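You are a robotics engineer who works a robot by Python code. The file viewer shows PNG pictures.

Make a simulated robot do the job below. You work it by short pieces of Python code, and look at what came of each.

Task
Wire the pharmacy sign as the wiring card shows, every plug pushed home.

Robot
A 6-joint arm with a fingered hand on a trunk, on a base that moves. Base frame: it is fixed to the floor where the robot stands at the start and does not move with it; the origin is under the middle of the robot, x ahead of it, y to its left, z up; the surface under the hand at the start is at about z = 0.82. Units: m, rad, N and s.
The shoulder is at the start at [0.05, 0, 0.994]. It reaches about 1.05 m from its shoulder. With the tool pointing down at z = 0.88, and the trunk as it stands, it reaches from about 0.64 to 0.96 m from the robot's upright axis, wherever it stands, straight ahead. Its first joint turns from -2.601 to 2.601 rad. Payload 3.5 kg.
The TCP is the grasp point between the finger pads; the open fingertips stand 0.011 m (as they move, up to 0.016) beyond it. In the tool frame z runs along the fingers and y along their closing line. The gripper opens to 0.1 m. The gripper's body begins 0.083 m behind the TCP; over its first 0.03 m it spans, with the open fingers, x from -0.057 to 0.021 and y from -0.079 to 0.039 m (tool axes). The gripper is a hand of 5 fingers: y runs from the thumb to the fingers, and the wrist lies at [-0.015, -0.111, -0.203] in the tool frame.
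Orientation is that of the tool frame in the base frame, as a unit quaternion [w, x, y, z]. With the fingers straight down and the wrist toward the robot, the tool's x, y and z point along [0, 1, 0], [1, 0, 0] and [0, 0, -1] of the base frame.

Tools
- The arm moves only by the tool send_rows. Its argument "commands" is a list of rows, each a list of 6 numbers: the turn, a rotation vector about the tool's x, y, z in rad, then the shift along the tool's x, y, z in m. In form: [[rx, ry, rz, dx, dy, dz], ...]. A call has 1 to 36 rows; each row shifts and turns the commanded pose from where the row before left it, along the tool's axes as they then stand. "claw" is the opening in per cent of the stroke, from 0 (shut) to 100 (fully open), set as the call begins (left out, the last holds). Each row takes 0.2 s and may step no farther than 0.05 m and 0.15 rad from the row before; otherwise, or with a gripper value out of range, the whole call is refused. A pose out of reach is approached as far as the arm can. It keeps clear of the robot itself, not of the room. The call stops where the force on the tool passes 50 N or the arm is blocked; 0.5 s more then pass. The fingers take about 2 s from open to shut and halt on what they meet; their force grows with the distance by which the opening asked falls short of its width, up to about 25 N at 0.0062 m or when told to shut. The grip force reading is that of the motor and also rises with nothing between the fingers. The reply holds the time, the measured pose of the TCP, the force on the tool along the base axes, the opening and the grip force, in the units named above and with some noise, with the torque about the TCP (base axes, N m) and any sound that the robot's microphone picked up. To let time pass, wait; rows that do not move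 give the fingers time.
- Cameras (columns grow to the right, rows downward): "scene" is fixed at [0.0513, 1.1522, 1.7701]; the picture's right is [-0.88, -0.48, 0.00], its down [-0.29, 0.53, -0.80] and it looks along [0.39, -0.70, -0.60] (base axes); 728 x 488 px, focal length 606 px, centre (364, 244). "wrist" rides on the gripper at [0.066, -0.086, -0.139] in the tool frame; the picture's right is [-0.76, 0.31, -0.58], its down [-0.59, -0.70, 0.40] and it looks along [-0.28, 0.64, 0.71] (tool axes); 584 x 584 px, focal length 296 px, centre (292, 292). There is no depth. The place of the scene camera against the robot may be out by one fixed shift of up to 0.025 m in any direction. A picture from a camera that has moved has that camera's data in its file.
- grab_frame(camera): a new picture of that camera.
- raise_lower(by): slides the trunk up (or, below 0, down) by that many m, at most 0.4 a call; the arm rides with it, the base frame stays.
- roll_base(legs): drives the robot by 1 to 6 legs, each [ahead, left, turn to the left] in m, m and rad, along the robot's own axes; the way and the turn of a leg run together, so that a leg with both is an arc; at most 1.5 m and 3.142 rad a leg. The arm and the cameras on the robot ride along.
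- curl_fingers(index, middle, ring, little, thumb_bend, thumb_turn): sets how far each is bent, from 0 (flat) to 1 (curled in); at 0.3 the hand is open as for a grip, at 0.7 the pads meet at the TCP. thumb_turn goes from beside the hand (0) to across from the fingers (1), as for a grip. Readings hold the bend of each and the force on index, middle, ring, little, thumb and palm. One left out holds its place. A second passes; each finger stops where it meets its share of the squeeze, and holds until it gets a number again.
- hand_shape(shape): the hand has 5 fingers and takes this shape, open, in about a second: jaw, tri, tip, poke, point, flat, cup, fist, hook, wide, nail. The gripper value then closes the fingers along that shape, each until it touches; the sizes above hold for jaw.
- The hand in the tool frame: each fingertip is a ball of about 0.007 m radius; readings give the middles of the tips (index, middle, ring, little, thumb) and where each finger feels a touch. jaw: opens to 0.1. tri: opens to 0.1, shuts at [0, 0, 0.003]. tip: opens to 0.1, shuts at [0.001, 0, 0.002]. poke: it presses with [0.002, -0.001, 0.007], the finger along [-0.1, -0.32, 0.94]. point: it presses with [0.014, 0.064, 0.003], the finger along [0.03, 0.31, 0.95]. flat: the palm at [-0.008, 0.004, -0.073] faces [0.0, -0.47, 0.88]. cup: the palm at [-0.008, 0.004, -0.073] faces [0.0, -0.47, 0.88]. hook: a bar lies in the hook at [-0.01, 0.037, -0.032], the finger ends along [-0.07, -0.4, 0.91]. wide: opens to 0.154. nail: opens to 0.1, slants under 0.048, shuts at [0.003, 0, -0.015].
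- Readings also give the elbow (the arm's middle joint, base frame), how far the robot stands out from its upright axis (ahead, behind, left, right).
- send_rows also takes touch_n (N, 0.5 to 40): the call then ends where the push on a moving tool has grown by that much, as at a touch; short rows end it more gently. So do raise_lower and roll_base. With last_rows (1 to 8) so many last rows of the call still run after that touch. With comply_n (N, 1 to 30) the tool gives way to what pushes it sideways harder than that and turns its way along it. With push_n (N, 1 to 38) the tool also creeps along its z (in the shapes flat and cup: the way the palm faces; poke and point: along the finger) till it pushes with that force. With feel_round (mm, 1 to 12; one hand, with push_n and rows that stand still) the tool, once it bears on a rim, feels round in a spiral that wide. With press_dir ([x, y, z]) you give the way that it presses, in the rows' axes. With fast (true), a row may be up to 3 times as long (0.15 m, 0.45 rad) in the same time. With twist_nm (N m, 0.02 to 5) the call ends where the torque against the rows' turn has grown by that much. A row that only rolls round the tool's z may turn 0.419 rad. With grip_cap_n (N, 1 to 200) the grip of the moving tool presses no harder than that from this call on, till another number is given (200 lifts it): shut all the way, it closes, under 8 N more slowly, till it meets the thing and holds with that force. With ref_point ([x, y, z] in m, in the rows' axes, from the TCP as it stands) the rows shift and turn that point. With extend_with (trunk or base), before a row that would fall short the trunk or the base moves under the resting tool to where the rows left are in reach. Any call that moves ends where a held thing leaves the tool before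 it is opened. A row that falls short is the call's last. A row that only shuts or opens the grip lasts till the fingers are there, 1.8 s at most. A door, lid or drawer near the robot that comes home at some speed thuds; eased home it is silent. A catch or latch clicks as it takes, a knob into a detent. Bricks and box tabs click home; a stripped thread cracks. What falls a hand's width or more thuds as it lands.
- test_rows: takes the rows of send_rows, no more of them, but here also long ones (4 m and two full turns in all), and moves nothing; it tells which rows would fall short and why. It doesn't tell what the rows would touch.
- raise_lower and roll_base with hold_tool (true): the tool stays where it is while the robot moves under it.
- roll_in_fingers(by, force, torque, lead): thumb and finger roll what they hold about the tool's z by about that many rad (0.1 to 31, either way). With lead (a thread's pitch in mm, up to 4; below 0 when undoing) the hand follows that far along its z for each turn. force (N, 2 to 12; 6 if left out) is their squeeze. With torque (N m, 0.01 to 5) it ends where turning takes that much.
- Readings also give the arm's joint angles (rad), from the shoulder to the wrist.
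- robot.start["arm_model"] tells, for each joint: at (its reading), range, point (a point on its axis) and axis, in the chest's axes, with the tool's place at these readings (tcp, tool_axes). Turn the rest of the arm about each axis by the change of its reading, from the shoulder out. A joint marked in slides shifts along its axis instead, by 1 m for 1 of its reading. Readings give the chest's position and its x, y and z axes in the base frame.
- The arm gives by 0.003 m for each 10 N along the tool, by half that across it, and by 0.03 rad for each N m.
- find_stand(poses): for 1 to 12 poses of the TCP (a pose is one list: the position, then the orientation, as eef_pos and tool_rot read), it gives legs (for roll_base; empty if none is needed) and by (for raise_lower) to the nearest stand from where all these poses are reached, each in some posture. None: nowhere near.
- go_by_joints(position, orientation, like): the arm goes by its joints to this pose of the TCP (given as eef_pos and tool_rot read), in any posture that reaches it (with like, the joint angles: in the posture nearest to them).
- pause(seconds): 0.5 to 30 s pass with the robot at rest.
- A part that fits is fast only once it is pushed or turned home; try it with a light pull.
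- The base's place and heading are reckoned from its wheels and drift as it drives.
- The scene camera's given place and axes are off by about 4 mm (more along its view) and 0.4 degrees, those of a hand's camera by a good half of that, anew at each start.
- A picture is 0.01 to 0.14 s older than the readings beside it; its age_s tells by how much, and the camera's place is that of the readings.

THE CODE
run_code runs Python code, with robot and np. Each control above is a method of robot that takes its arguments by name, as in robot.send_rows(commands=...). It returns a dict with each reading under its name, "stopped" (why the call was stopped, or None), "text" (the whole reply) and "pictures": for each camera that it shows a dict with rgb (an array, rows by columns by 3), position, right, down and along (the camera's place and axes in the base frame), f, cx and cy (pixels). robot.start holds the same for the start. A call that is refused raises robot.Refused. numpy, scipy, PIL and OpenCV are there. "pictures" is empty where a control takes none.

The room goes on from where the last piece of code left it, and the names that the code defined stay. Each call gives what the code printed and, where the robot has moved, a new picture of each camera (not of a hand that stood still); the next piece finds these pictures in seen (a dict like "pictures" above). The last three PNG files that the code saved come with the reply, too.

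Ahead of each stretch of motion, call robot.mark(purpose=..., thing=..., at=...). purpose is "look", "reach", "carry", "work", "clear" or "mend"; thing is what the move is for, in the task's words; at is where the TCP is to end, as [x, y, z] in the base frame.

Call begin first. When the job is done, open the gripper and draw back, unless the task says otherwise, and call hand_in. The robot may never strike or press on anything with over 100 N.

Request:
begin()

```text
The code runs in /workdir/runs/start0.
clock: 0.0
eef_pos: [0.5374, 0.0068, 1.2042]
tool_rot: [0.0, 0.708, 0.707, 0.0]
ft_force: [0.6, 0.3, -0.1]
torque: [0.01, 0.0, 0.04]
finger_gap: 0.0998
grasp_force: 0.0
shape: jaw
bend: [0.3, 0.3, 0.3, 0.3, 0.3, 0.98]
finger forces: [0.0, 0.1, 0.0, 0.0, 0.0, 0.0]
fingertips: [[0.0055, 0.0554, -0.0005], [-0.011, 0.0567, 0.0041], [-0.0279, 0.0575, 0.0002], [-0.0433, 0.0529, -0.0212], [0.0004, -0.0583, 0.0026]]
joint angles: [0.023, 2.405, 0.0, 0.079, 0.014, -1.759, -0.016]
elbow: [0.3563, -0.0043, 1.3338]
trunk travel left (down, up): [-0.489, 0.221]
robot x, y, heading: [0.0012, 0.0004, 0.005]
stands out: [0.608, 0.31, 0.31, 0.31]
chest position: [0.0004, 0.0004, 0.993]
chest axes: [[1.0, 0.0, -0.0004], [0.0, 1.0, -0.0007], [0.0004, 0.0007, 1.0]]
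at 0 s; pictures: scene, wrist
```

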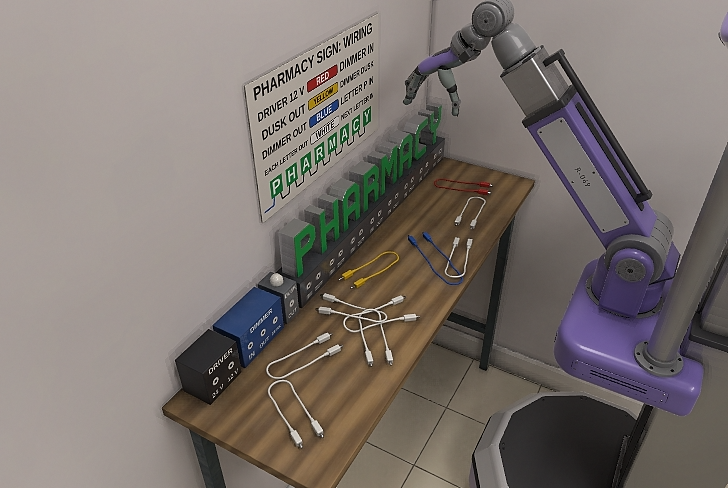

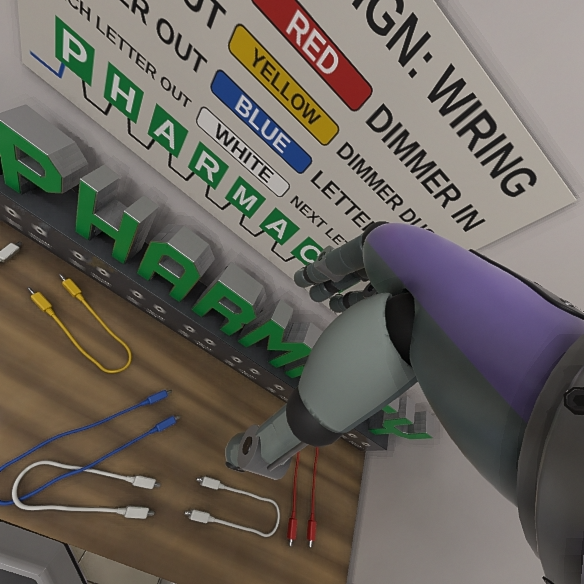

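```python
import numpy as np, cv2, json
from PIL import Image
S=robot.start
print(S.keys())
for k,v in S.items():
    if k not in ('pictures',): print(k, v)
for c,p in S['pictures'].items():
    print(c,{k:v for k,v in p.items() if k!='rgb'})
def crop(img,box,sc,name):
    x0,y0,x1,y1=box
    im=Image.fromarray(np.asarray(img).astype(np.uint8)).crop(box).resize((int((x1-x0)*sc),int((y1-y0)*sc)),Image.LANCZOS)
    im.save(name)
sc0=S['pictures']['scene']; w0=S['pictures']['wrist']
crop(sc0['rgb'],(150,230,450,470),4,'a.png')
crop(sc0['rgb'],(290,90,550,320),4.5,'b.png')
crop(w0['rgb'],(0,0,584,584),2,'c.png')
```

```text
dict_keys(['stopped', 'text', 'clock', 'eef_pos', 'tool_rot', 'ft_force', 'torque', 'finger_gap', 'grasp_force', 'shape', 'bend', 'finger forces', 'fingertips', 'joint angles', 'elbow', 'trunk travel left (down, up)', 'robot x, y, heading', 'stands out', 'chest position', 'chest axes', 'pictures', 'arm_model'])
stopped None
text clock: 0.0
eef_pos: [0.5374, 0.0068, 1.2042]
tool_rot: [0.0, 0.708, 0.707, 0.0]
ft_force: [0.6, 0.3, -0.1]
torque: [0.01, 0.0, 0.04]
finger_gap: 0.0998
grasp_force: 0.0
shape: jaw
bend: [0.3, 0.3, 0.3, 0.3, 0.3, 0.98]
finger forces: [0.0, 0.1, 0.0, 0.0, 0.0, 0.0]
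fingertips: [[0.0055, 0.0554, -0.0005], [-0.011, 0.0567, 0.0041], [-0.0279, 0.0575, 0.0002], [-0.0433, 0.0529, -0.0212], [0.0004, -0.0583, 0.0026]]
joint angles: [0.023, 2.405, 0.0, 0.079, 0.014, -1.759, -0.016]
elbow: [0.3563, -0.0043, 1.3338]
trunk travel left (down, up): [-0.489, 0.221]
robot x, y, heading: [0.0012, 0.0004, 0.005]
stands out: [0.608, 0.31, 0.31, 0.31]
chest position: [0.0004, 0.0004, 0.993]
chest axes: [[1.0, 0.0, -0.0004], [0.0, 1.0, -0.0007], [0.0004, 0.0007, 1.0]]
clock 0.0
eef_pos [0.5374, 0.0068, 1.2042]
tool_rot [0.0, 0.708, 0.707, 0.0]
ft_force [0.6, 0.3, -0.1]
torque [0.01, 0.0, 0.04]
finger_gap 0.0998
grasp_force 0.0
shape jaw
bend [0.3, 0.3, 0.3, 0.3, 0.3, 0.98]
finger forces [0.0, 0.1, 0.0, 0.0, 0.0, 0.0]
fingertips [[0.0055, 0.0554, -0.0005], [-0.011, 0.0567, 0.0041], [-0.0279, 0.0575, 0.0002], [-0.0433, 0.0529, -0.0212], [0.0004, -0.0583, 0.0026]]
joint angles [0.023, 2.405, 0.0, 0.079, 0.014, -1.759, -0.016]
elbow [0.3563, -0.0043, 1.3338]
trunk travel left (down, up) [-0.489, 0.221]
robot x, y, heading [0.0012, 0.0004, 0.005]
stands out [0.608, 0.31, 0.31, 0.31]
chest position [0.0004, 0.0004, 0.993]
chest axes [[1.0, 0.0, -0.0004], [0.0, 1.0, -0.0007], [0.0004, 0.0007, 1.0]]
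arm_model {'at': [0.02304, 2.40506, 0.0, 0.07906, 0.01431, -1.75947, -0.01588], 'range': [[-2.56563, 2.56563], [0.66323, 2.40855], [0.0, 0.0], [0.0, 0.33161], [-2.86234, 2.86234], [-2.00713, 2.00713], [-3.00197, 3.00197]], 'point': [[0.0497, -0.0006, -0.1297], [0.0496, -0.0006, 0.0003], [0.2913, -0.0064, 0.2671], [0.3578, -0.008, 0.3405], [0.3578, -0.008, 0.3405], [0.4249, -0.0096, 0.4146], [0.4641, -0.0096, 0.3627]], 'axis': [[0.0004, 0.0007, -1.0], [-0.0231, -0.9997, -0.0007], [0.0, 0.0, 0.0], [0.6713, -0.016, 0.741], [0.6713, -0.016, 0.741], [-0.0125, -0.9999, -0.0102], [0.602, 0.0006, -0.7985]], 'slides': [False, False, False, True, False, False, False], 'tcp': [0.5362, 0.0056, 0.2117], 'tool_axes': [[-0.0001, 1.0, 0.0007], [1.0, 0.0001, 0.0003], [0.0003, 0.0007, -1.0]]}
scene {'position': array([0.0513, 1.1522, 1.7701]), 'right': array([-0.875 , -0.4842,  0.    ]), 'down': array([-0.2909,  0.5256, -0.7994]), 'along': array([ 0.3871, -0.6995, -0.6007]), 'f': 606.4, 'cx': 364.0, 'cy': 244.0, 'age_s': 0.058}
wrist {'position': array([0.4517, 0.0721, 1.3431]), 'right': array([ 0.3069, -0.7569,  0.577 ]), 'down': array([-0.7034, -0.5887, -0.3982]), 'along': array([ 0.641 , -0.2837, -0.7132]), 'f': 295.7, 'cx': 292.0, 'cy': 292.0, 'age_s': 0.054}
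at 0 s; pictures: a.png, b.png, c.png
```

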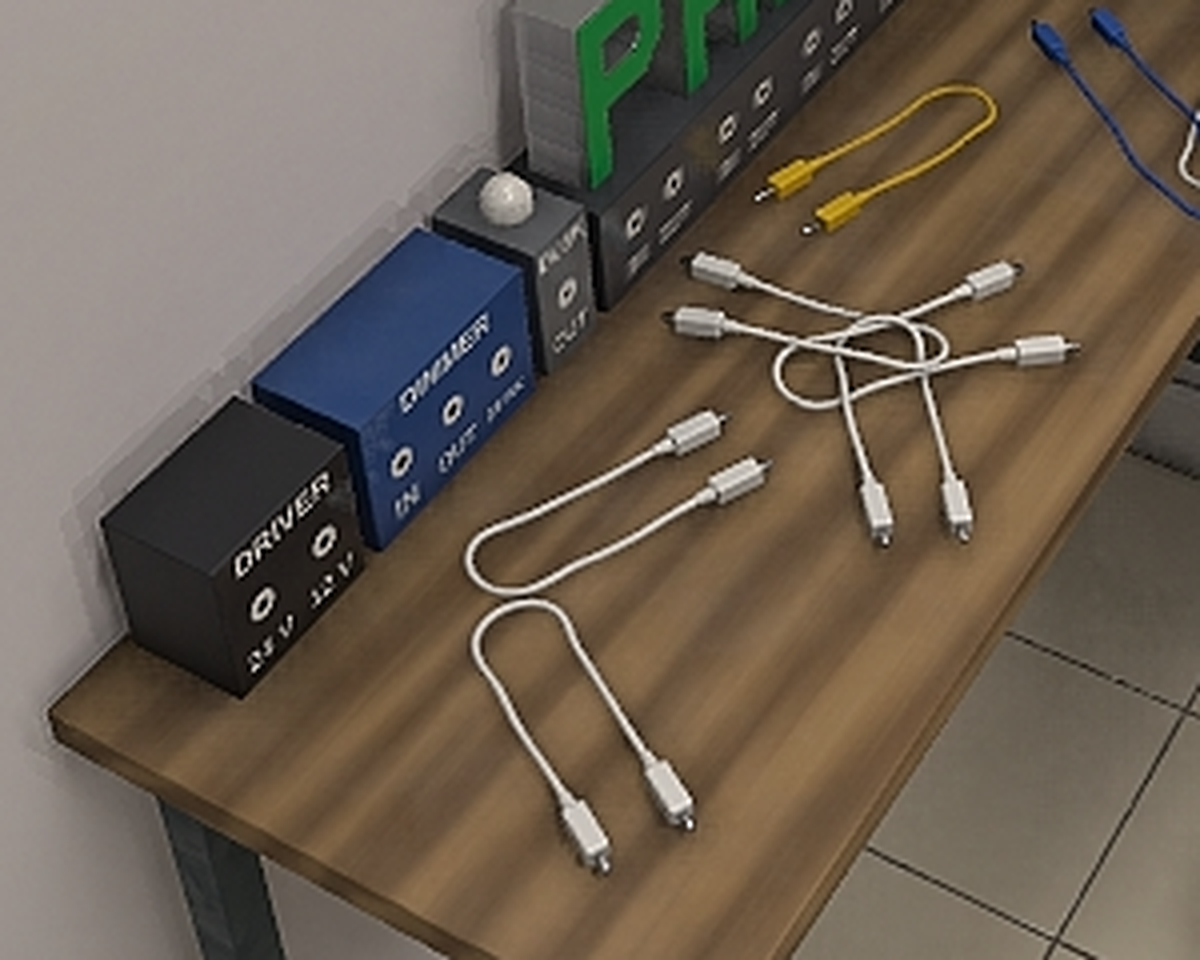

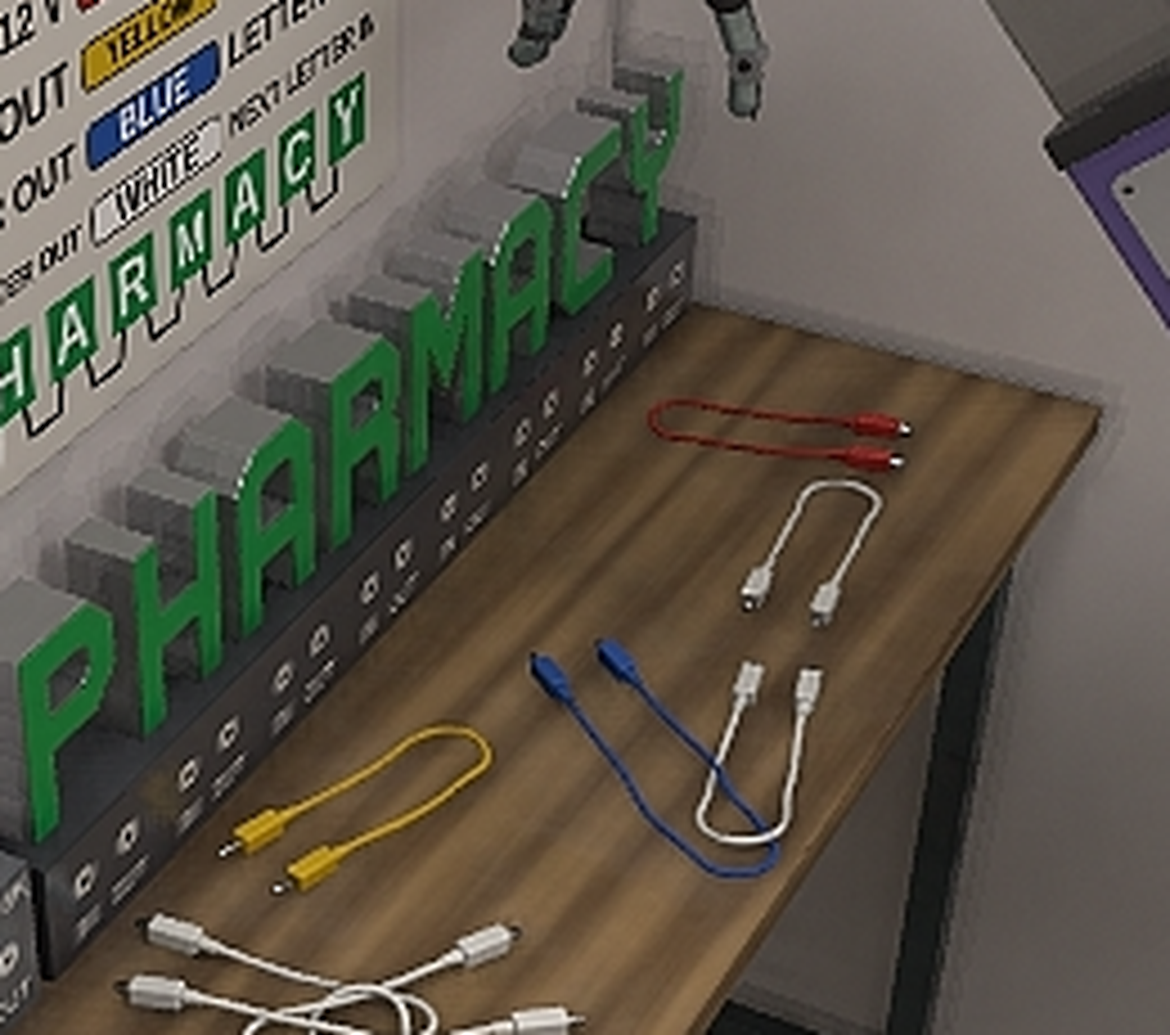

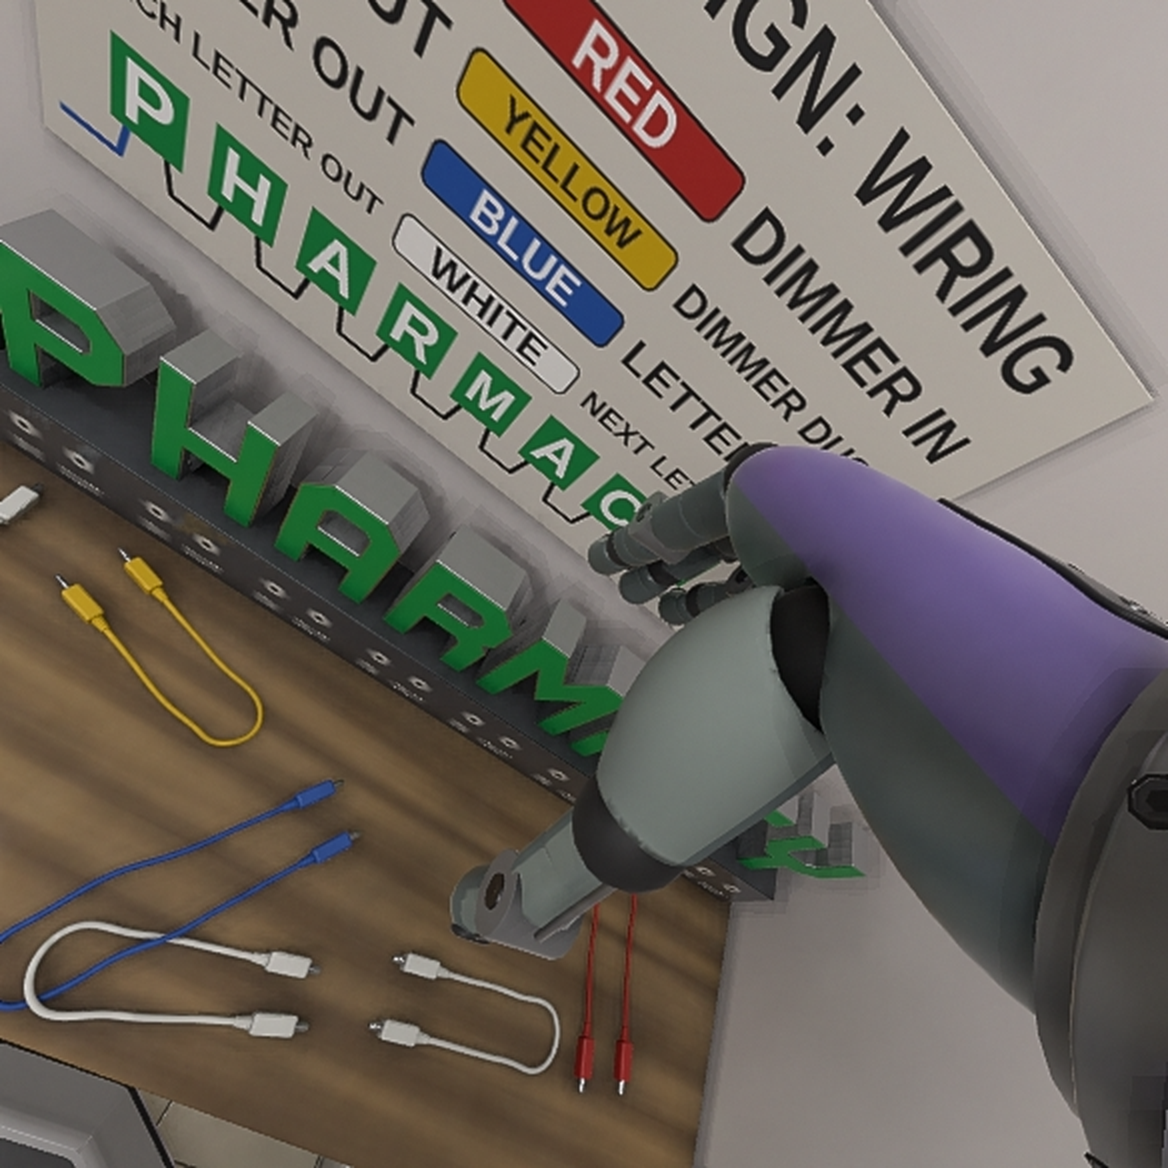

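```python
crop(sc0['rgb'],(230,0,400,230),5,'a.png')
def ray(p,u,v):
    d=np.array(p['along'])+np.array(p['right'])*(u-p['cx'])/p['f']+np.array(p['down'])*(v-p['cy'])/p['f']
    return np.array(p['position'],float),d/np.linalg.norm(d)
def onz(p,u,v,z):
    o,d=ray(p,u,v); return o+d*(z-o[2])/d[2]
def onplane(p,u,v,P,n):
    o,d=ray(p,u,v); return o+d*np.dot(P-o,n)/np.dot(d,n)
def proj(p,X):
    X=np.asarray(X,float)-np.array(p['position'])
    z=X@np.array(p['along'])
    return np.stack([p['cx']+p['f']*(X@np.array(p['right']))/z,p['cy']+p['f']*(X@np.array(p['down']))/z],-1)
def tri(*obs):
    A=np.zeros((3,3));b=np.zeros(3);R=[]
    for p,u,v in obs:
        o,d=ray(p,u,v);M=np.eye(3)-np.outer(d,d);A+=M;b+=M@o;R.append((o,d))
    X=np.linalg.solve(A,b)
    return X,[round(float(np.linalg.norm(np.cross(X-o,d))),4) for o,d in R]
np.set_printoptions(precision=4,suppress=True,linewidth=160)
A=lambda x,y:(150+x/4,230+y/4)
B=lambda x,y:(290+x/4.5,90+y/4.5)
C=lambda x,y:(x/2,y/2)
for n,s,w in [('yel1',B(258,830),C(143,574)),('yel2',B(310,868),C(82,602)),('blue1',B(548,673),C(317,794)),('blue2',B(617,660),C(333,848)),
  ('w1',B(748,680),C(290,965)),('w2',B(810,688),C(274,1025)),('w3',B(757,583),C(421,965)),('w4',B(826,602),C(400,1033)),('r1',B(870,460),C(584,1058)),('r2',B(877,424),C(624,1060)),
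  ('Pin',B(84,884),C(23,425)),('Pout',B(127,837),C(79,461)),('Hin',B(188,775),C(156,512)),('Hout',B(227,734),C(205,543)),('Ain',B(283,678),C(274,589)),('Aout',B(319,640),C(317,617)),('Rin',B(371,587),C(379,657)),('Rout',B(403,553),C(418,684)),('Min',B(449,506),C(474,719)),('Mout',B(479,476),C(509,742)),('A2in',B(522,432),C(558,775)),('Yin',B(653,298),C(706,871)),('Yout',B(677,274),C(731,888))]:
    print(n,tri((sc0,*s),(w0,*w)))
for n,s in [('t1',A(52,715)),('t2',B(1100,410)),('t3',B(700,305)),('t4',(330,487)),('t5',(303,487))]:
    print(n,onz(sc0,*s,0.82))
```

```text
yel1 (array([0.6311, 0.1979, 0.8446]), [0.0062, 0.0062])
yel2 (array([0.5929, 0.2105, 0.8431]), [0.0065, 0.0065])
blue1 (array([0.5561, 0.0031, 0.848 ]), [0.0079, 0.0079])
blue2 (array([ 0.529 , -0.029 ,  0.8458]), [0.0092, 0.0092])
w1 (array([ 0.4562, -0.0451,  0.8455]), [0.0101, 0.0101])
w2 (array([ 0.4243, -0.0566,  0.8429]), [0.0113, 0.0113])
w3 (array([ 0.4864, -0.1301,  0.8509]), [0.0111, 0.0111])
w4 (array([ 0.4462, -0.1398,  0.8435]), [0.0113, 0.0113])
r1 (array([ 0.4784, -0.3008,  0.843 ]), [0.0122, 0.0122])
r2 (array([ 0.4887, -0.34  ,  0.8454]), [0.0126, 0.0126])
Pin (array([0.6642, 0.3097, 0.8772]), [0.0047, 0.0047])
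Pout (array([0.6634, 0.2707, 0.8796]), [0.0047, 0.0047])
Hin (array([0.6618, 0.2141, 0.881 ]), [0.0049, 0.0049])
Hout (array([0.6609, 0.1764, 0.8831]), [0.0053, 0.0053])
Ain (array([0.6593, 0.1197, 0.884 ]), [0.0055, 0.0055])
Aout (array([0.6577, 0.0827, 0.8868]), [0.0057, 0.0057])
Rin (array([0.6556, 0.027 , 0.8898]), [0.0064, 0.0064])
Rout (array([ 0.6544, -0.0104,  0.891 ]), [0.0059, 0.0059])
Min (array([ 0.6536, -0.0654,  0.8926]), [0.0068, 0.0068])
Mout (array([ 0.6525, -0.102 ,  0.8936]), [0.0071, 0.0071])
A2in (array([ 0.65  , -0.155 ,  0.8966]), [0.0073, 0.0073])
Yin (array([ 0.6431, -0.3307,  0.9066]), [0.0095, 0.0095])
Yout (array([ 0.6404, -0.3619,  0.91  ]), [0.01, 0.01])
t1 [0.7461 0.6919 0.82  ]
t2 [ 0.3657 -0.4811  0.82  ]
t3 [ 0.6576 -0.4852  0.82  ]
t4 [0.381  0.6759 0.82  ]
t5 [0.4212 0.6981 0.82  ]
at 0 s; pictures: a.png
```

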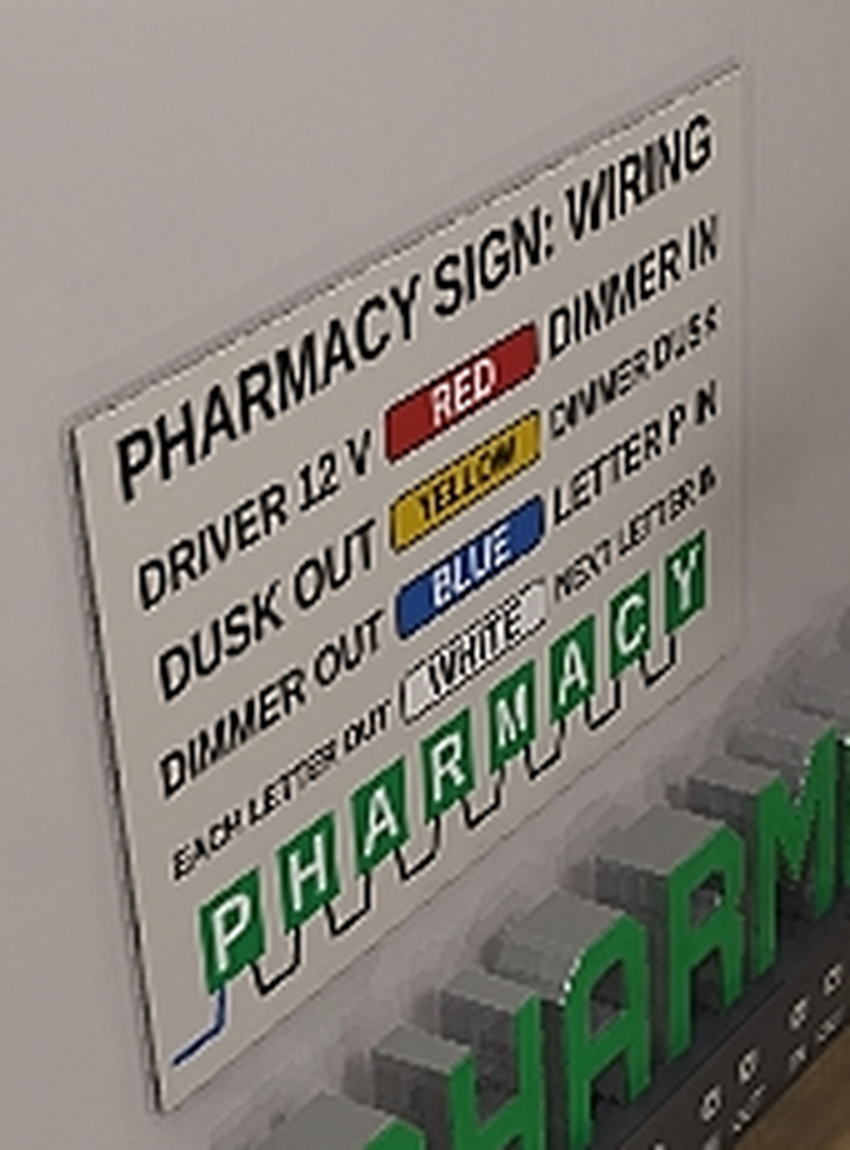

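```python
def grab(cam,n=6):
    ps=[robot.grab_frame(camera=cam)['pictures'][cam] for i in range(n)]
    p=dict(ps[-1]); p['rgb']=np.mean([q['rgb'].astype(float) for q in ps],0)
    for k in ('position','right','down','along'): p[k]=np.mean([q[k] for q in ps],0)
    p['spread']=np.std([q['position'] for q in ps],0)
    return p
sc0=grab('scene',8); w0=grab('wrist',8)
print(w0['position'],w0['spread'],w0['along'])
def crop(img,box,sc,name=None,gain=1.0,gamma=1.0):
    x0,y0,x1,y1=box
    a=np.clip(255*(np.clip(np.asarray(img,float)*gain,0,255)/255)**gamma,0,255).astype(np.uint8)
    im=Image.fromarray(a).crop(box).resize((int((x1-x0)*sc),int((y1-y0)*sc)),Image.BICUBIC)
    if name: im.save(name)
    return im
crop(sc0['rgb'],(385,20,505,140),8,'a.png',gamma=0.8)
crop(w0['rgb'],(0,370,200,540),6,'b.png',gamma=0.8)
crop(w0['rgb'],(0,180,200,380),5,'c.png',gamma=0.8)
```

```text
[0.4517 0.0721 1.3431] [0. 0. 0.] [ 0.641  -0.2837 -0.7132]
at 0 s; pictures: a.png, b.png, c.png
```

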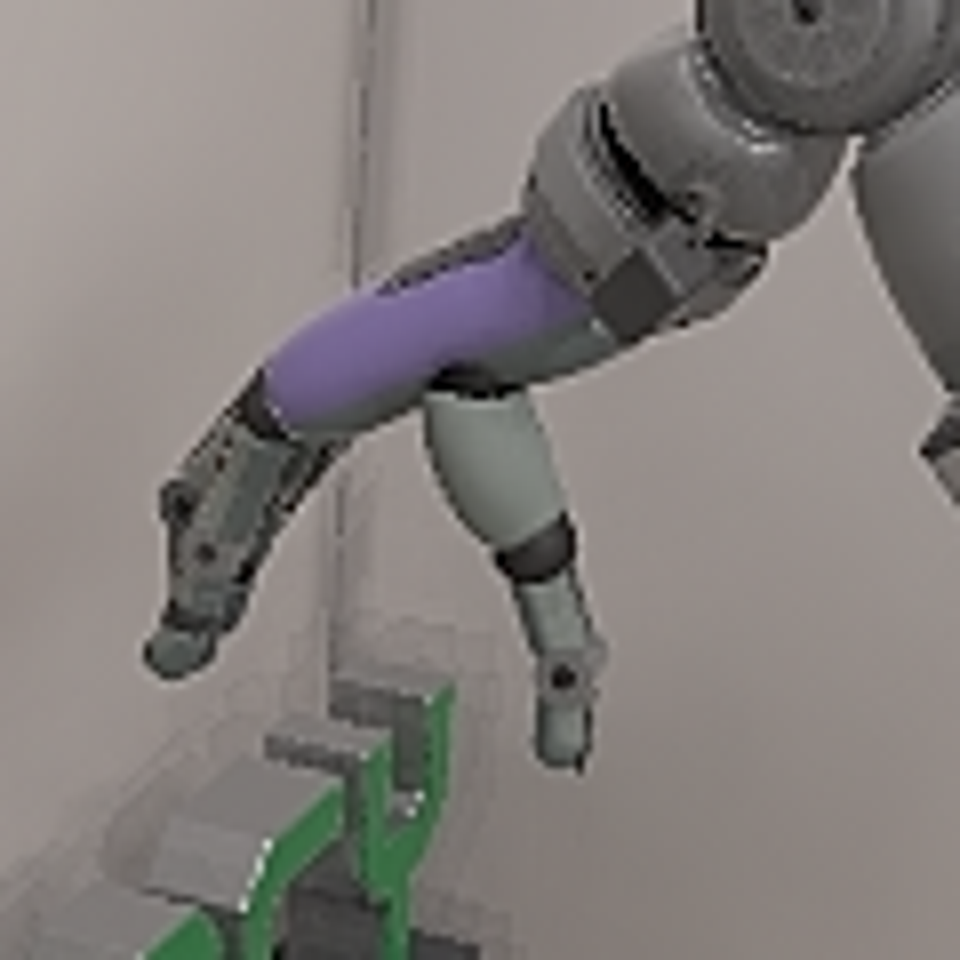

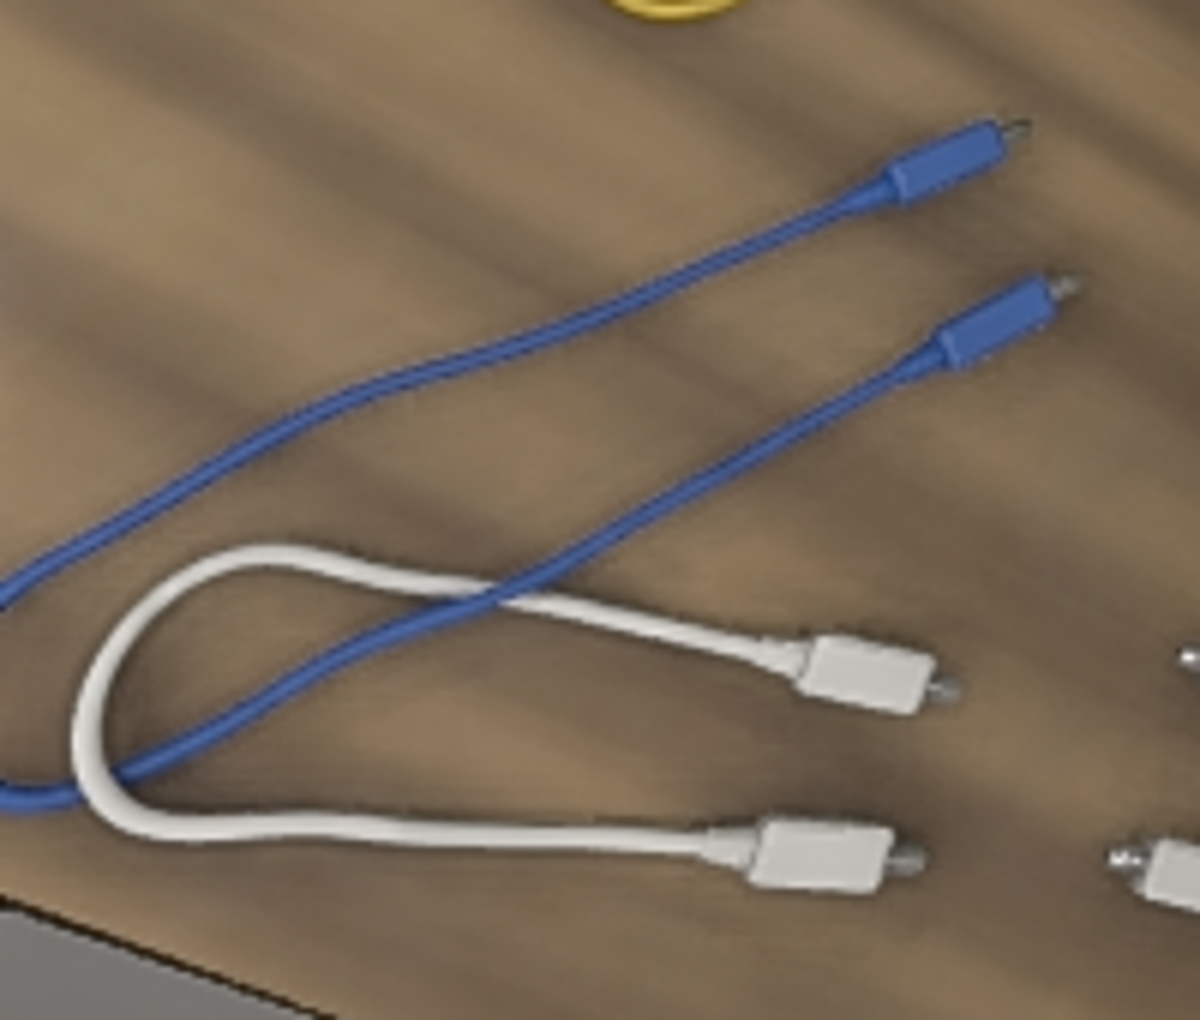

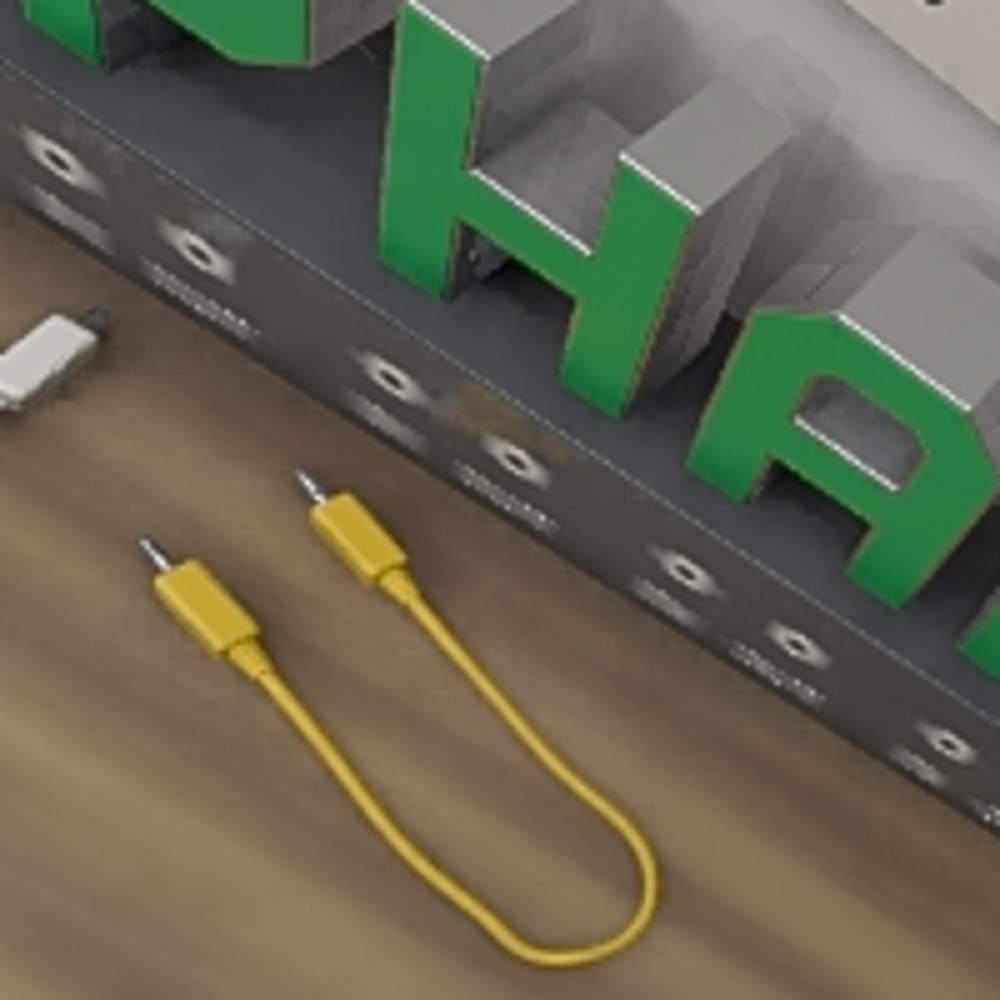

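```python
from scipy.optimize import least_squares
from scipy.spatial.transform import Rotation as Rot
def q2R(q): return Rot.from_quat([q[1],q[2],q[3],q[0]]).as_matrix()
def R2q(R):
    q=Rot.from_matrix(R).as_quat(); return [q[3],q[0],q[1],q[2]]
def adj(p,dt,dr):
    R=Rot.from_rotvec(dr).as_matrix(); q=dict(p)
    q['position']=np.array(p['position'])+dt
    for k in('right','down','along'): q[k]=R@np.array(p[k])
    return q
R0=q2R(S['tool_rot']);P0=np.array(S['eef_pos'])
tips0=P0+np.array(S['fingertips'])@R0.T
print(proj(sc0,tips0),proj(w0,tips0))
D=lambda x,y:(x/5,180+y/5)
sock=[('Pin',B(84,884),D(57,160)),('Pout',B(127,837),D(197,252)),('Hin',B(188,775),D(391,378)),('Hout',B(227,734),D(514,458)),('Ain',B(283,678),D(685,571)),('Aout',B(319,640),D(795,643)),('Rin',B(371,587),D(946,742)),('Rout',B(403,553),C(418,684)),('Min',B(449,506),C(474,719)),('Mout',B(479,476),C(509,742)),('A2in',B(522,432),C(558,775)),('Yin',B(653,298),C(706,871)),('Yout',B(677,274),C(731,888))]
idx=[(0,0),(0,1),(1,0),(1,1),(2,0),(2,1),(3,0),(3,1),(4,0),(4,1),(5,0),(7,0),(7,1)]
pl=[('yel1',B(258,830),C(143,574)),('yel2',B(310,868),C(82,602)),('blue1',B(548,673),C(317,794)),('blue2',B(617,660),C(333,848)),
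  ('w1',B(748,680),C(290,965)),('w2',B(810,688),C(274,1025)),('w3',B(757,583),C(421,965)),('w4',B(826,602),C(400,1033)),('r1',B(870,460),C(584,1058)),('r2',B(877,424),C(624,1060))]
def res(x):
    s=adj(sc0,x[0:3],x[3:6]);w=adj(w0,x[6:9],x[9:12])
    r=[x[0:3]/0.015,x[3:6]/0.005,x[6:9]/0.0015,x[9:12]/0.003]
    x0,y0,z0,ang,pit,gap,zp=x[12:19]
    u=np.array([np.sin(ang),-np.cos(ang),0])
    for (n,a,b),(i,j) in zip(sock,idx):
        X=np.array([x0,y0,z0])+u*(i*pit+j*gap)
        r+= [(proj(s,X)-a)/0.4,(proj(w,X)-b)/0.4]
    for k,(n,a,b) in enumerate(pl):
        X=np.array([x[19+2*k],x[20+2*k],zp])
        r+= [(proj(s,X)-a)/0.6,(proj(w,X)-b)/0.6]
    r+=[(proj(s,tips0[0])-(407.5,101.9))/1.0,(proj(s,tips0[4])-(455.4,113.1))/1.0]
    return np.concatenate(r)
x=np.r_[np.zeros(12),0.67,0.31,0.87,0,0.095,0.038,0.826,np.concatenate([onz(w0,*b,0.826)[:2] for n,a,b in pl])]
o=least_squares(res,x);x=o.x
print(x[:19],np.sqrt(np.mean(o.fun**2)));print(np.sqrt(np.diag(np.linalg.inv(o.jac.T@o.jac)))[:19]);print(x[19:].reshape(-1,2));print(o.fun[-4:])
SC_DT,SC_DR=x[0:3].copy(),x[3:6].copy()
s0=adj(sc0,SC_DT,SC_DR)
for n,s in [('t1',A(52,715)),('t2',B(1100,410)),('t3',B(700,305)),('t4',(330,487)),('t5',(303,487)),('drv',A(243,697)),('dim',A(381,552)),('dusk',A(545,377)),('sign',A(608,312))]:
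    print(n,onz(s0,*s,x[18]-0.006))
```

```text
[[399.1944 106.7873]
 [401.8731 105.8882]
 [404.9216 101.4663]
 [410.1365  90.4837]
 [447.4717 118.0082]] [[304.5815 279.2423]
 [318.1392 294.4138]
 [338.6186 305.0625]
 [374.5908 311.459 ]
 [239.7696 454.5294]]
[ 0.0098  0.0022 -0.0089  0.0044 -0.0022  0.0045 -0.0007 -0.0005  0.0007  0.0016  0.0009 -0.0014  0.6752  0.3186  0.8656 -0.0082  0.0979  0.0395  0.8282] 0.435407685425942
[0.0064 0.0108 0.0066 0.0022 0.0036 0.0029 0.0013 0.0015 0.0013 0.0016 0.0026 0.0026 0.0028 0.0026 0.0048 0.0027 0.001  0.0005 0.0052]
[[ 0.6431  0.2039]
 [ 0.6033  0.217 ]
 [ 0.5676  0.0026]
 [ 0.5397 -0.0297]
 [ 0.465  -0.0453]
 [ 0.4329 -0.0557]
 [ 0.4974 -0.1355]
 [ 0.4552 -0.141 ]
 [ 0.4884 -0.3043]
 [ 0.4994 -0.3463]]
[-0.0963 -0.2169  0.7948 -0.2987]
t1 [0.7516 0.707  0.8222]
t2 [ 0.379  -0.4433  0.8222]
t3 [ 0.666  -0.4472  0.8222]
t4 [0.3906 0.69   0.8222]
t5 [0.4303 0.712  0.8222]
drv [0.6794 0.655  0.8222]
dim [0.6782 0.5512 0.8222]
dusk [0.6777 0.4081 0.8222]
sign [0.6765 0.3483 0.8222]
at 0 s; pictures: none, as the robot has not moved
```

```python
FP=np.array([0.6752,0.3186,0.8656]);FN=np.array([1,-0.0082,0])
for n,s in [('24V',A(262,605)),('12V',A(324,542)),('dIN',A(402,462)),('dOUT',A(452,410)),('dDUSK',A(501,361)),('duskOUT',A(567,294)),('Pin',A(635,224)),('Pout',A(673,184)),('drvtop',A(214,572)),('dimtop',A(358,436)),('dusktop',A(527,252)),('signtop',A(594,218))]:
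    print(n,onplane(s0,*s,FP,FN))
w0a=adj(w0,x[6:9],x[9:12])
print('Htop',tri((s0,*B(135,560)),(w0a,*D(407,3))), 'Hbot',tri((s0,*B(147,735)),(w0a,*D(378,260))))
print('card corner',tri((s0,230+738/5,68/5),(w0a,*C(1153,400))))
def topview(p,xr,yr,z,ppm=1000,name=None,gamma=0.8,grid=0.05):
    W=int((yr[1]-yr[0])*ppm);H=int((xr[1]-xr[0])*ppm)
    yy=yr[1]-(np.arange(W)+.5)/ppm;xx=xr[1]-(np.arange(H)+.5)/ppm
    Y,X=np.meshgrid(yy,xx);P=np.stack([X,Y,np.full_like(X,z)],-1)
    uv=proj(p,P)-0.5
    a=cv2.remap(np.asarray(p['rgb'],np.float32),uv[...,0].astype(np.float32),uv[...,1].astype(np.float32),cv2.INTER_CUBIC)
    a=(255*(np.clip(a,0,255)/255)**gamma).astype(np.uint8).copy()
    if grid:
        for gx in np.arange(np.ceil(xr[0]/grid)*grid,xr[1],grid):
            r=int((xr[1]-gx)*ppm);cv2.line(a,(0,r),(8,r),(0,255,255),1);cv2.putText(a,'%.2f'%gx,(10,r+4),0,0.4,(0,255,255),1)
            for gy in np.arange(np.ceil(yr[0]/grid)*grid,yr[1],grid): cv2.circle(a,(int((yr[1]-gy)*ppm),r),1,(0,255,255),-1)
        for gy in np.arange(np.ceil(yr[0]/grid)*grid,yr[1],grid):
            c=int((yr[1]-gy)*ppm);cv2.putText(a,'%.2f'%gy,(c-14,H-5),0,0.4,(0,255,255),1)
    if name: Image.fromarray(a).save(name)
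    return a
topview(s0,(0.35,0.72),(-0.47,0.73),0.828,1300,'a.png');
topview(s0,(0.38,0.70),(0.25,0.70),0.828,3000,'b.png');
```

```text
24V [0.6778 0.6329 0.8665]
12V [0.6774 0.5878 0.8661]
dIN [0.6769 0.5274 0.8661]
dOUT [0.6766 0.4862 0.8665]
dDUSK [0.6762 0.4442 0.8657]
duskOUT [0.6757 0.3842 0.8652]
Pin [0.6752 0.3181 0.8653]
Pout [0.6749 0.2791 0.866 ]
drvtop [0.678  0.6553 0.9122]
dimtop [0.6771 0.5536 0.9082]
dusktop [0.676  0.4134 0.9182]
signtop [0.6755 0.3546 0.8973]
Htop (array([0.689 , 0.237 , 1.0066]), [0.0, 0.0]) Hbot (array([0.6877, 0.2368, 0.8979]), [0.0003, 0.0003])
card corner (array([ 0.7518, -0.1439,  1.3331]), [0.0014, 0.0014])
at 0 s; pictures: a.png, b.png
```

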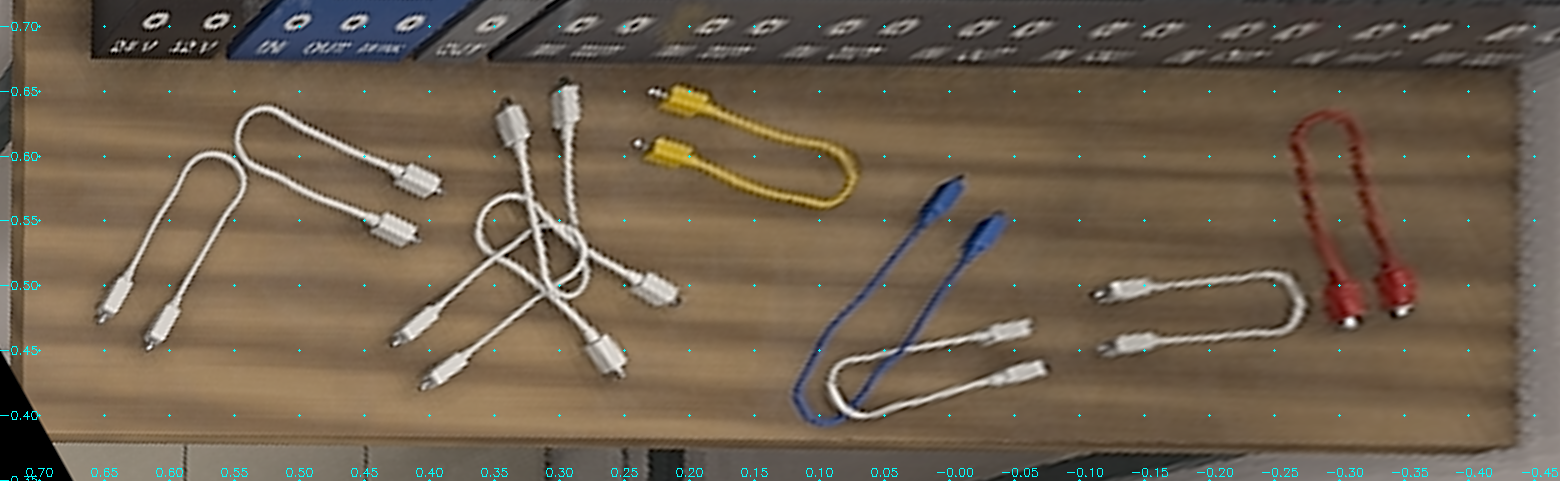

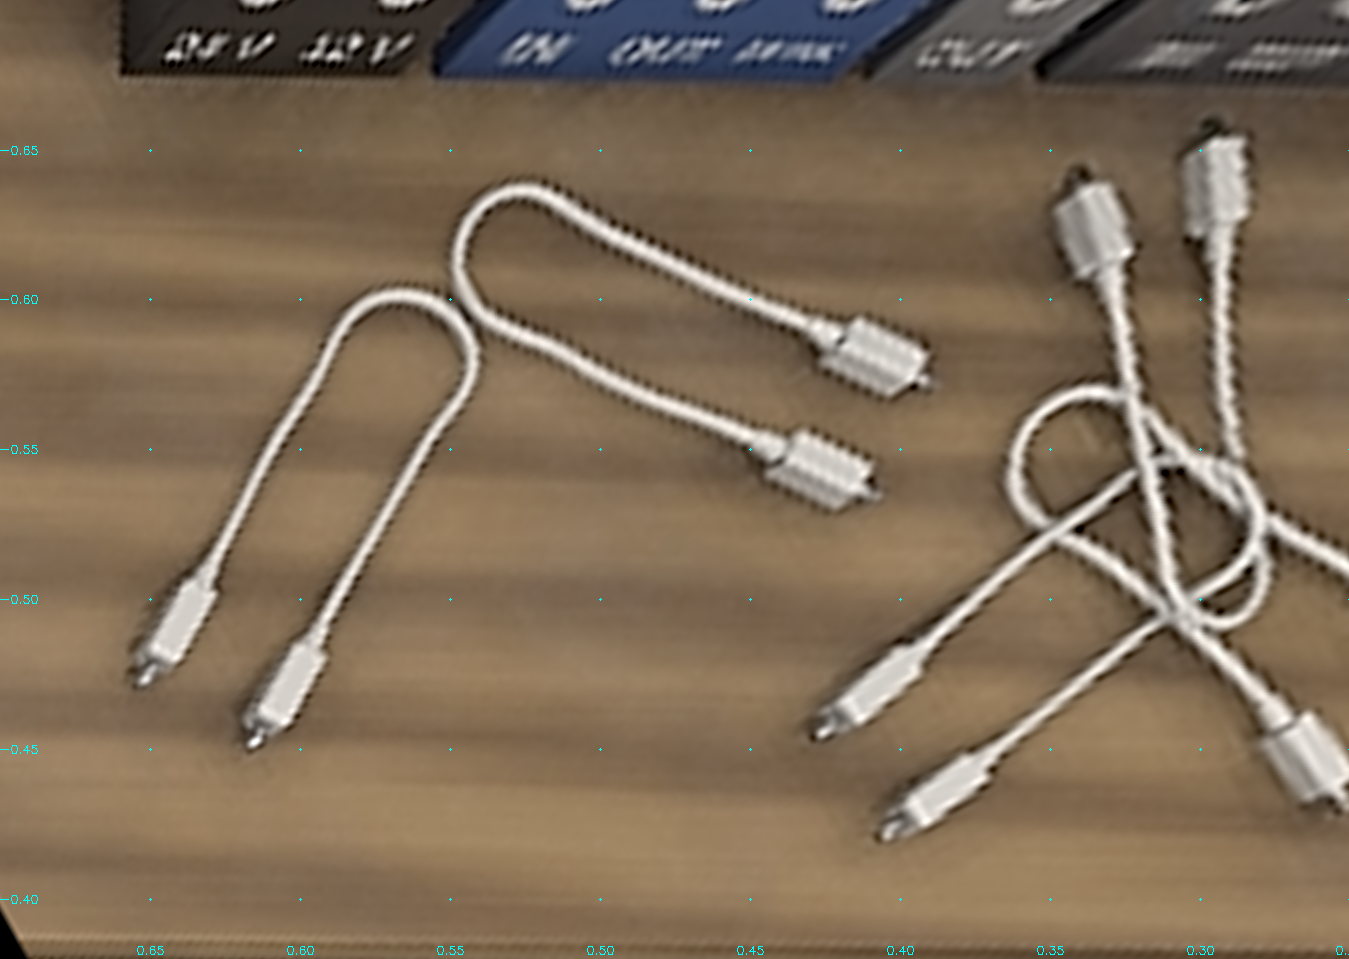

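```python
AM=S['arm_model']
qa=np.array(AM['at']);QR=np.array(AM['range']);JP=np.array(AM['point']);JA=np.array(AM['axis'])
T0=np.eye(4);T0[:3,:3]=np.array(AM['tool_axes']).T;T0[:3,3]=AM['tcp']
def fk(q):
    T=np.eye(4)
    for i in range(7):
        if i==2: continue
        d=q[i]-qa[i];M=np.eye(4);a=JA[i]/np.linalg.norm(JA[i])
        if AM['slides'][i]: M[:3,3]=a*d
        else:
            R=Rot.from_rotvec(a*d).as_matrix();M[:3,:3]=R;M[:3,3]=JP[i]-R@JP[i]
        T=T@M
    return T@T0
WR=T0[:3,:3].T@(JP[5]-T0[:3,3]);HA=T0[:3,:3].T@JA[6];HA/=np.linalg.norm(HA)
print(WR,HA)
def tool(h,tilt,roll=0):
    h,t=np.radians(h),np.radians(tilt)
    d=np.array([np.cos(h),np.sin(h),0]);up=np.array([0,0,1.])
    X=d*np.cos(t)+up*np.sin(t);Z=d*np.sin(t)-up*np.cos(t)
    R=np.stack([X,np.cross(Z,X),Z],1)
    return Rot.from_rotvec(d*np.radians(roll)).as_matrix()@R
def Rz(a): return Rot.from_rotvec([0,0,a]).as_matrix()
def ik(P,R,stand,flip=False):
    # stand = x,y,heading,chest z
    Rb=Rz(stand[2]);Pl=Rb.T@(np.array(P)-[stand[0],stand[1],stand[3]]);Rl=Rb.T@R
    W=Pl+Rl@WR-JP[1];L=np.linalg.norm(W)
    az=np.arctan2(W[1],W[0]);el=np.arcsin(W[2]/L)
    W0=JP[5]-JP[1];L0=np.linalg.norm(W0);az0=np.arctan2(W0[1],W0[0]);el0=np.arcsin(W0[2]/L0)
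    q=qa.copy();q[0]+=-(az-az0);q[1]+=el-el0;q[3]+=L-L0
    a=W/L;s=np.array([np.sin(az),-np.cos(az),0]);u=np.cross(s,a)
    hA=Rl@HA
    q6=-np.arccos(np.clip(hA@a,-1,1))
    n=np.cross(hA,a);n/=np.linalg.norm(n)
    q5=np.arctan2(np.cross(s,n)@a,s@n)
    ref=Rl@(T0[:3,:3].T@(Rot.from_rotvec(JA[6]*(-qa[6])).as_matrix().T@JA[5]))
    q7=np.arctan2(np.cross(n,ref)@hA,n@ref)
    q[4:]=q5,q6,q7
    if flip: q[4:]=(q5+2*np.pi)%(2*np.pi)-np.pi,-q6,(q7+2*np.pi)%(2*np.pi)-np.pi
    return q
def margin(q):
    m=np.minimum(q-QR[:,0],QR[:,1]-q)*[1,1,0,5,1,1,1];m[2]=9
    return m.min(),int(m.argmin())
print(ik(P0,R0,(0.0004,0.0004,0,0.993)),qa)
Rt=tool(20,25);q=ik([0.6,0.3,0.87],Rt,(0,0,0,1.1));print(q,fk(q)[:3,3]+[0,0,1.1],np.abs(fk(q)[:3,:3]-Rt).max())
st=(-0.1,0.2,0,1.2)
for h in range(-180,181,20):
    print(h,ik([0.52,0.2,0.83],tool(h,25),st))
```

```text
[-0.015  -0.1112 -0.2029] [-0.      0.6018  0.7987]
[ 0.02    2.4034  0.      0.0793  0.012  -1.7582 -0.0135] [ 0.023   2.4051  0.      0.0791  0.0143 -1.7595 -0.0159]
[-0.7259  1.4765  0.      0.0821 -0.7651 -1.4096  2.197 ] [0.5998 0.3006 0.8702] 0.0008749510242650471
-180 [ 0.1628  1.2938  0.      0.2257  0.5846 -1.7895 -1.6045]
-160 [ 0.0984  1.3037  0.      0.2512  0.4372 -1.9329 -1.8489]
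-140 [ 0.0279  1.3083  0.      0.2637  0.2539 -2.0289 -2.1231]
-120 [-0.0443  1.3079  0.      0.2625  0.0438 -2.0685 -2.4212]
-100 [-0.114   1.3024  0.      0.2477 -0.1728 -2.0455 -2.7252]
-80 [-0.1769  1.2916  0.      0.2201 -0.3725 -1.9603 -3.0143]
-60 [-0.2276  1.275   0.      0.1819 -0.5405 -1.8186  3.0063]
-40 [-0.2596  1.2523  0.      0.1361 -0.6733 -1.6269  2.7686]
-20 [-0.2648  1.2238  0.      0.0872 -0.7723 -1.3898  2.5437]
0 [-0.2341  1.1916  0.      0.041  -0.8335 -1.1111  2.3088]
20 [-0.1616  1.1615  0.      0.0046 -0.8252 -0.8017  2.015 ]
40 [-0.0527  1.1432  0.     -0.0149 -0.6094 -0.5054  1.5149]
60 [ 0.0693  1.1451  0.     -0.013   0.1059 -0.3868  0.5191]
80 [ 0.1731  1.1661  0.      0.0099  0.6665 -0.5769 -0.309 ]
100 [ 0.2383  1.1972  0.      0.0485  0.8118 -0.8624 -0.7073]
120 [ 0.2622  1.2291  0.      0.0956  0.8201 -1.14   -0.9636]
140 [ 0.2518  1.2567  0.      0.1444  0.7753 -1.3895 -1.1773]
160 [ 0.216   1.2783  0.      0.1891  0.6963 -1.6068 -1.3846]
180 [ 0.1628  1.2938  0.      0.2257  0.5846 -1.7895 -1.6045]
at 0 s; pictures: none, as the robot has not moved
```

```python
robot.mark(purpose="reach",thing="first plug",at=[0.5374,0.0068,1.2042])
r=robot.hand_shape(shape='tip')
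print(r['text'])
s1=grab('scene',4)
crop(s1['rgb'],(385,20,505,140),8,'a.png',gamma=0.8);
```

```text
clock: 0.9
eef_pos: [0.537, 0.0067, 1.2041]
tool_rot: [0.001, 0.708, 0.707, -0.001]
ft_force: [-0.5, 0.3, 0.1]
torque: [0.04, 0.0, -0.02]
finger_gap: 0.0998
grasp_force: 0.1
shape: tip
bend: [0.3, 0.9, 0.9, 0.91, 0.29, 0.98]
finger forces: [0.0, 0.0, 0.1, 0.1, 0.0, 0.0]
fingertips: [[0.001, 0.0551, 0.0], [-0.0088, -0.0115, -0.0304], [-0.0239, -0.0149, -0.035], [-0.035, -0.0136, -0.0424], [0.0004, -0.0583, 0.0026]]
joint angles: [0.023, 2.405, 0.0, 0.079, 0.014, -1.759, -0.016]
elbow: [0.3563, -0.0043, 1.3338]
trunk travel left (down, up): [-0.489, 0.221]
robot x, y, heading: [0.0012, 0.0004, 0.005]
stands out: [0.601, 0.31, 0.31, 0.31]
chest position: [0.0003, 0.0005, 0.993]
chest axes: [[1.0, 0.0, -0.0003], [0.0, 1.0, -0.0007], [0.0003, 0.0007, 1.0]]
at 1 s; pictures: scene, wrist, a.png
```

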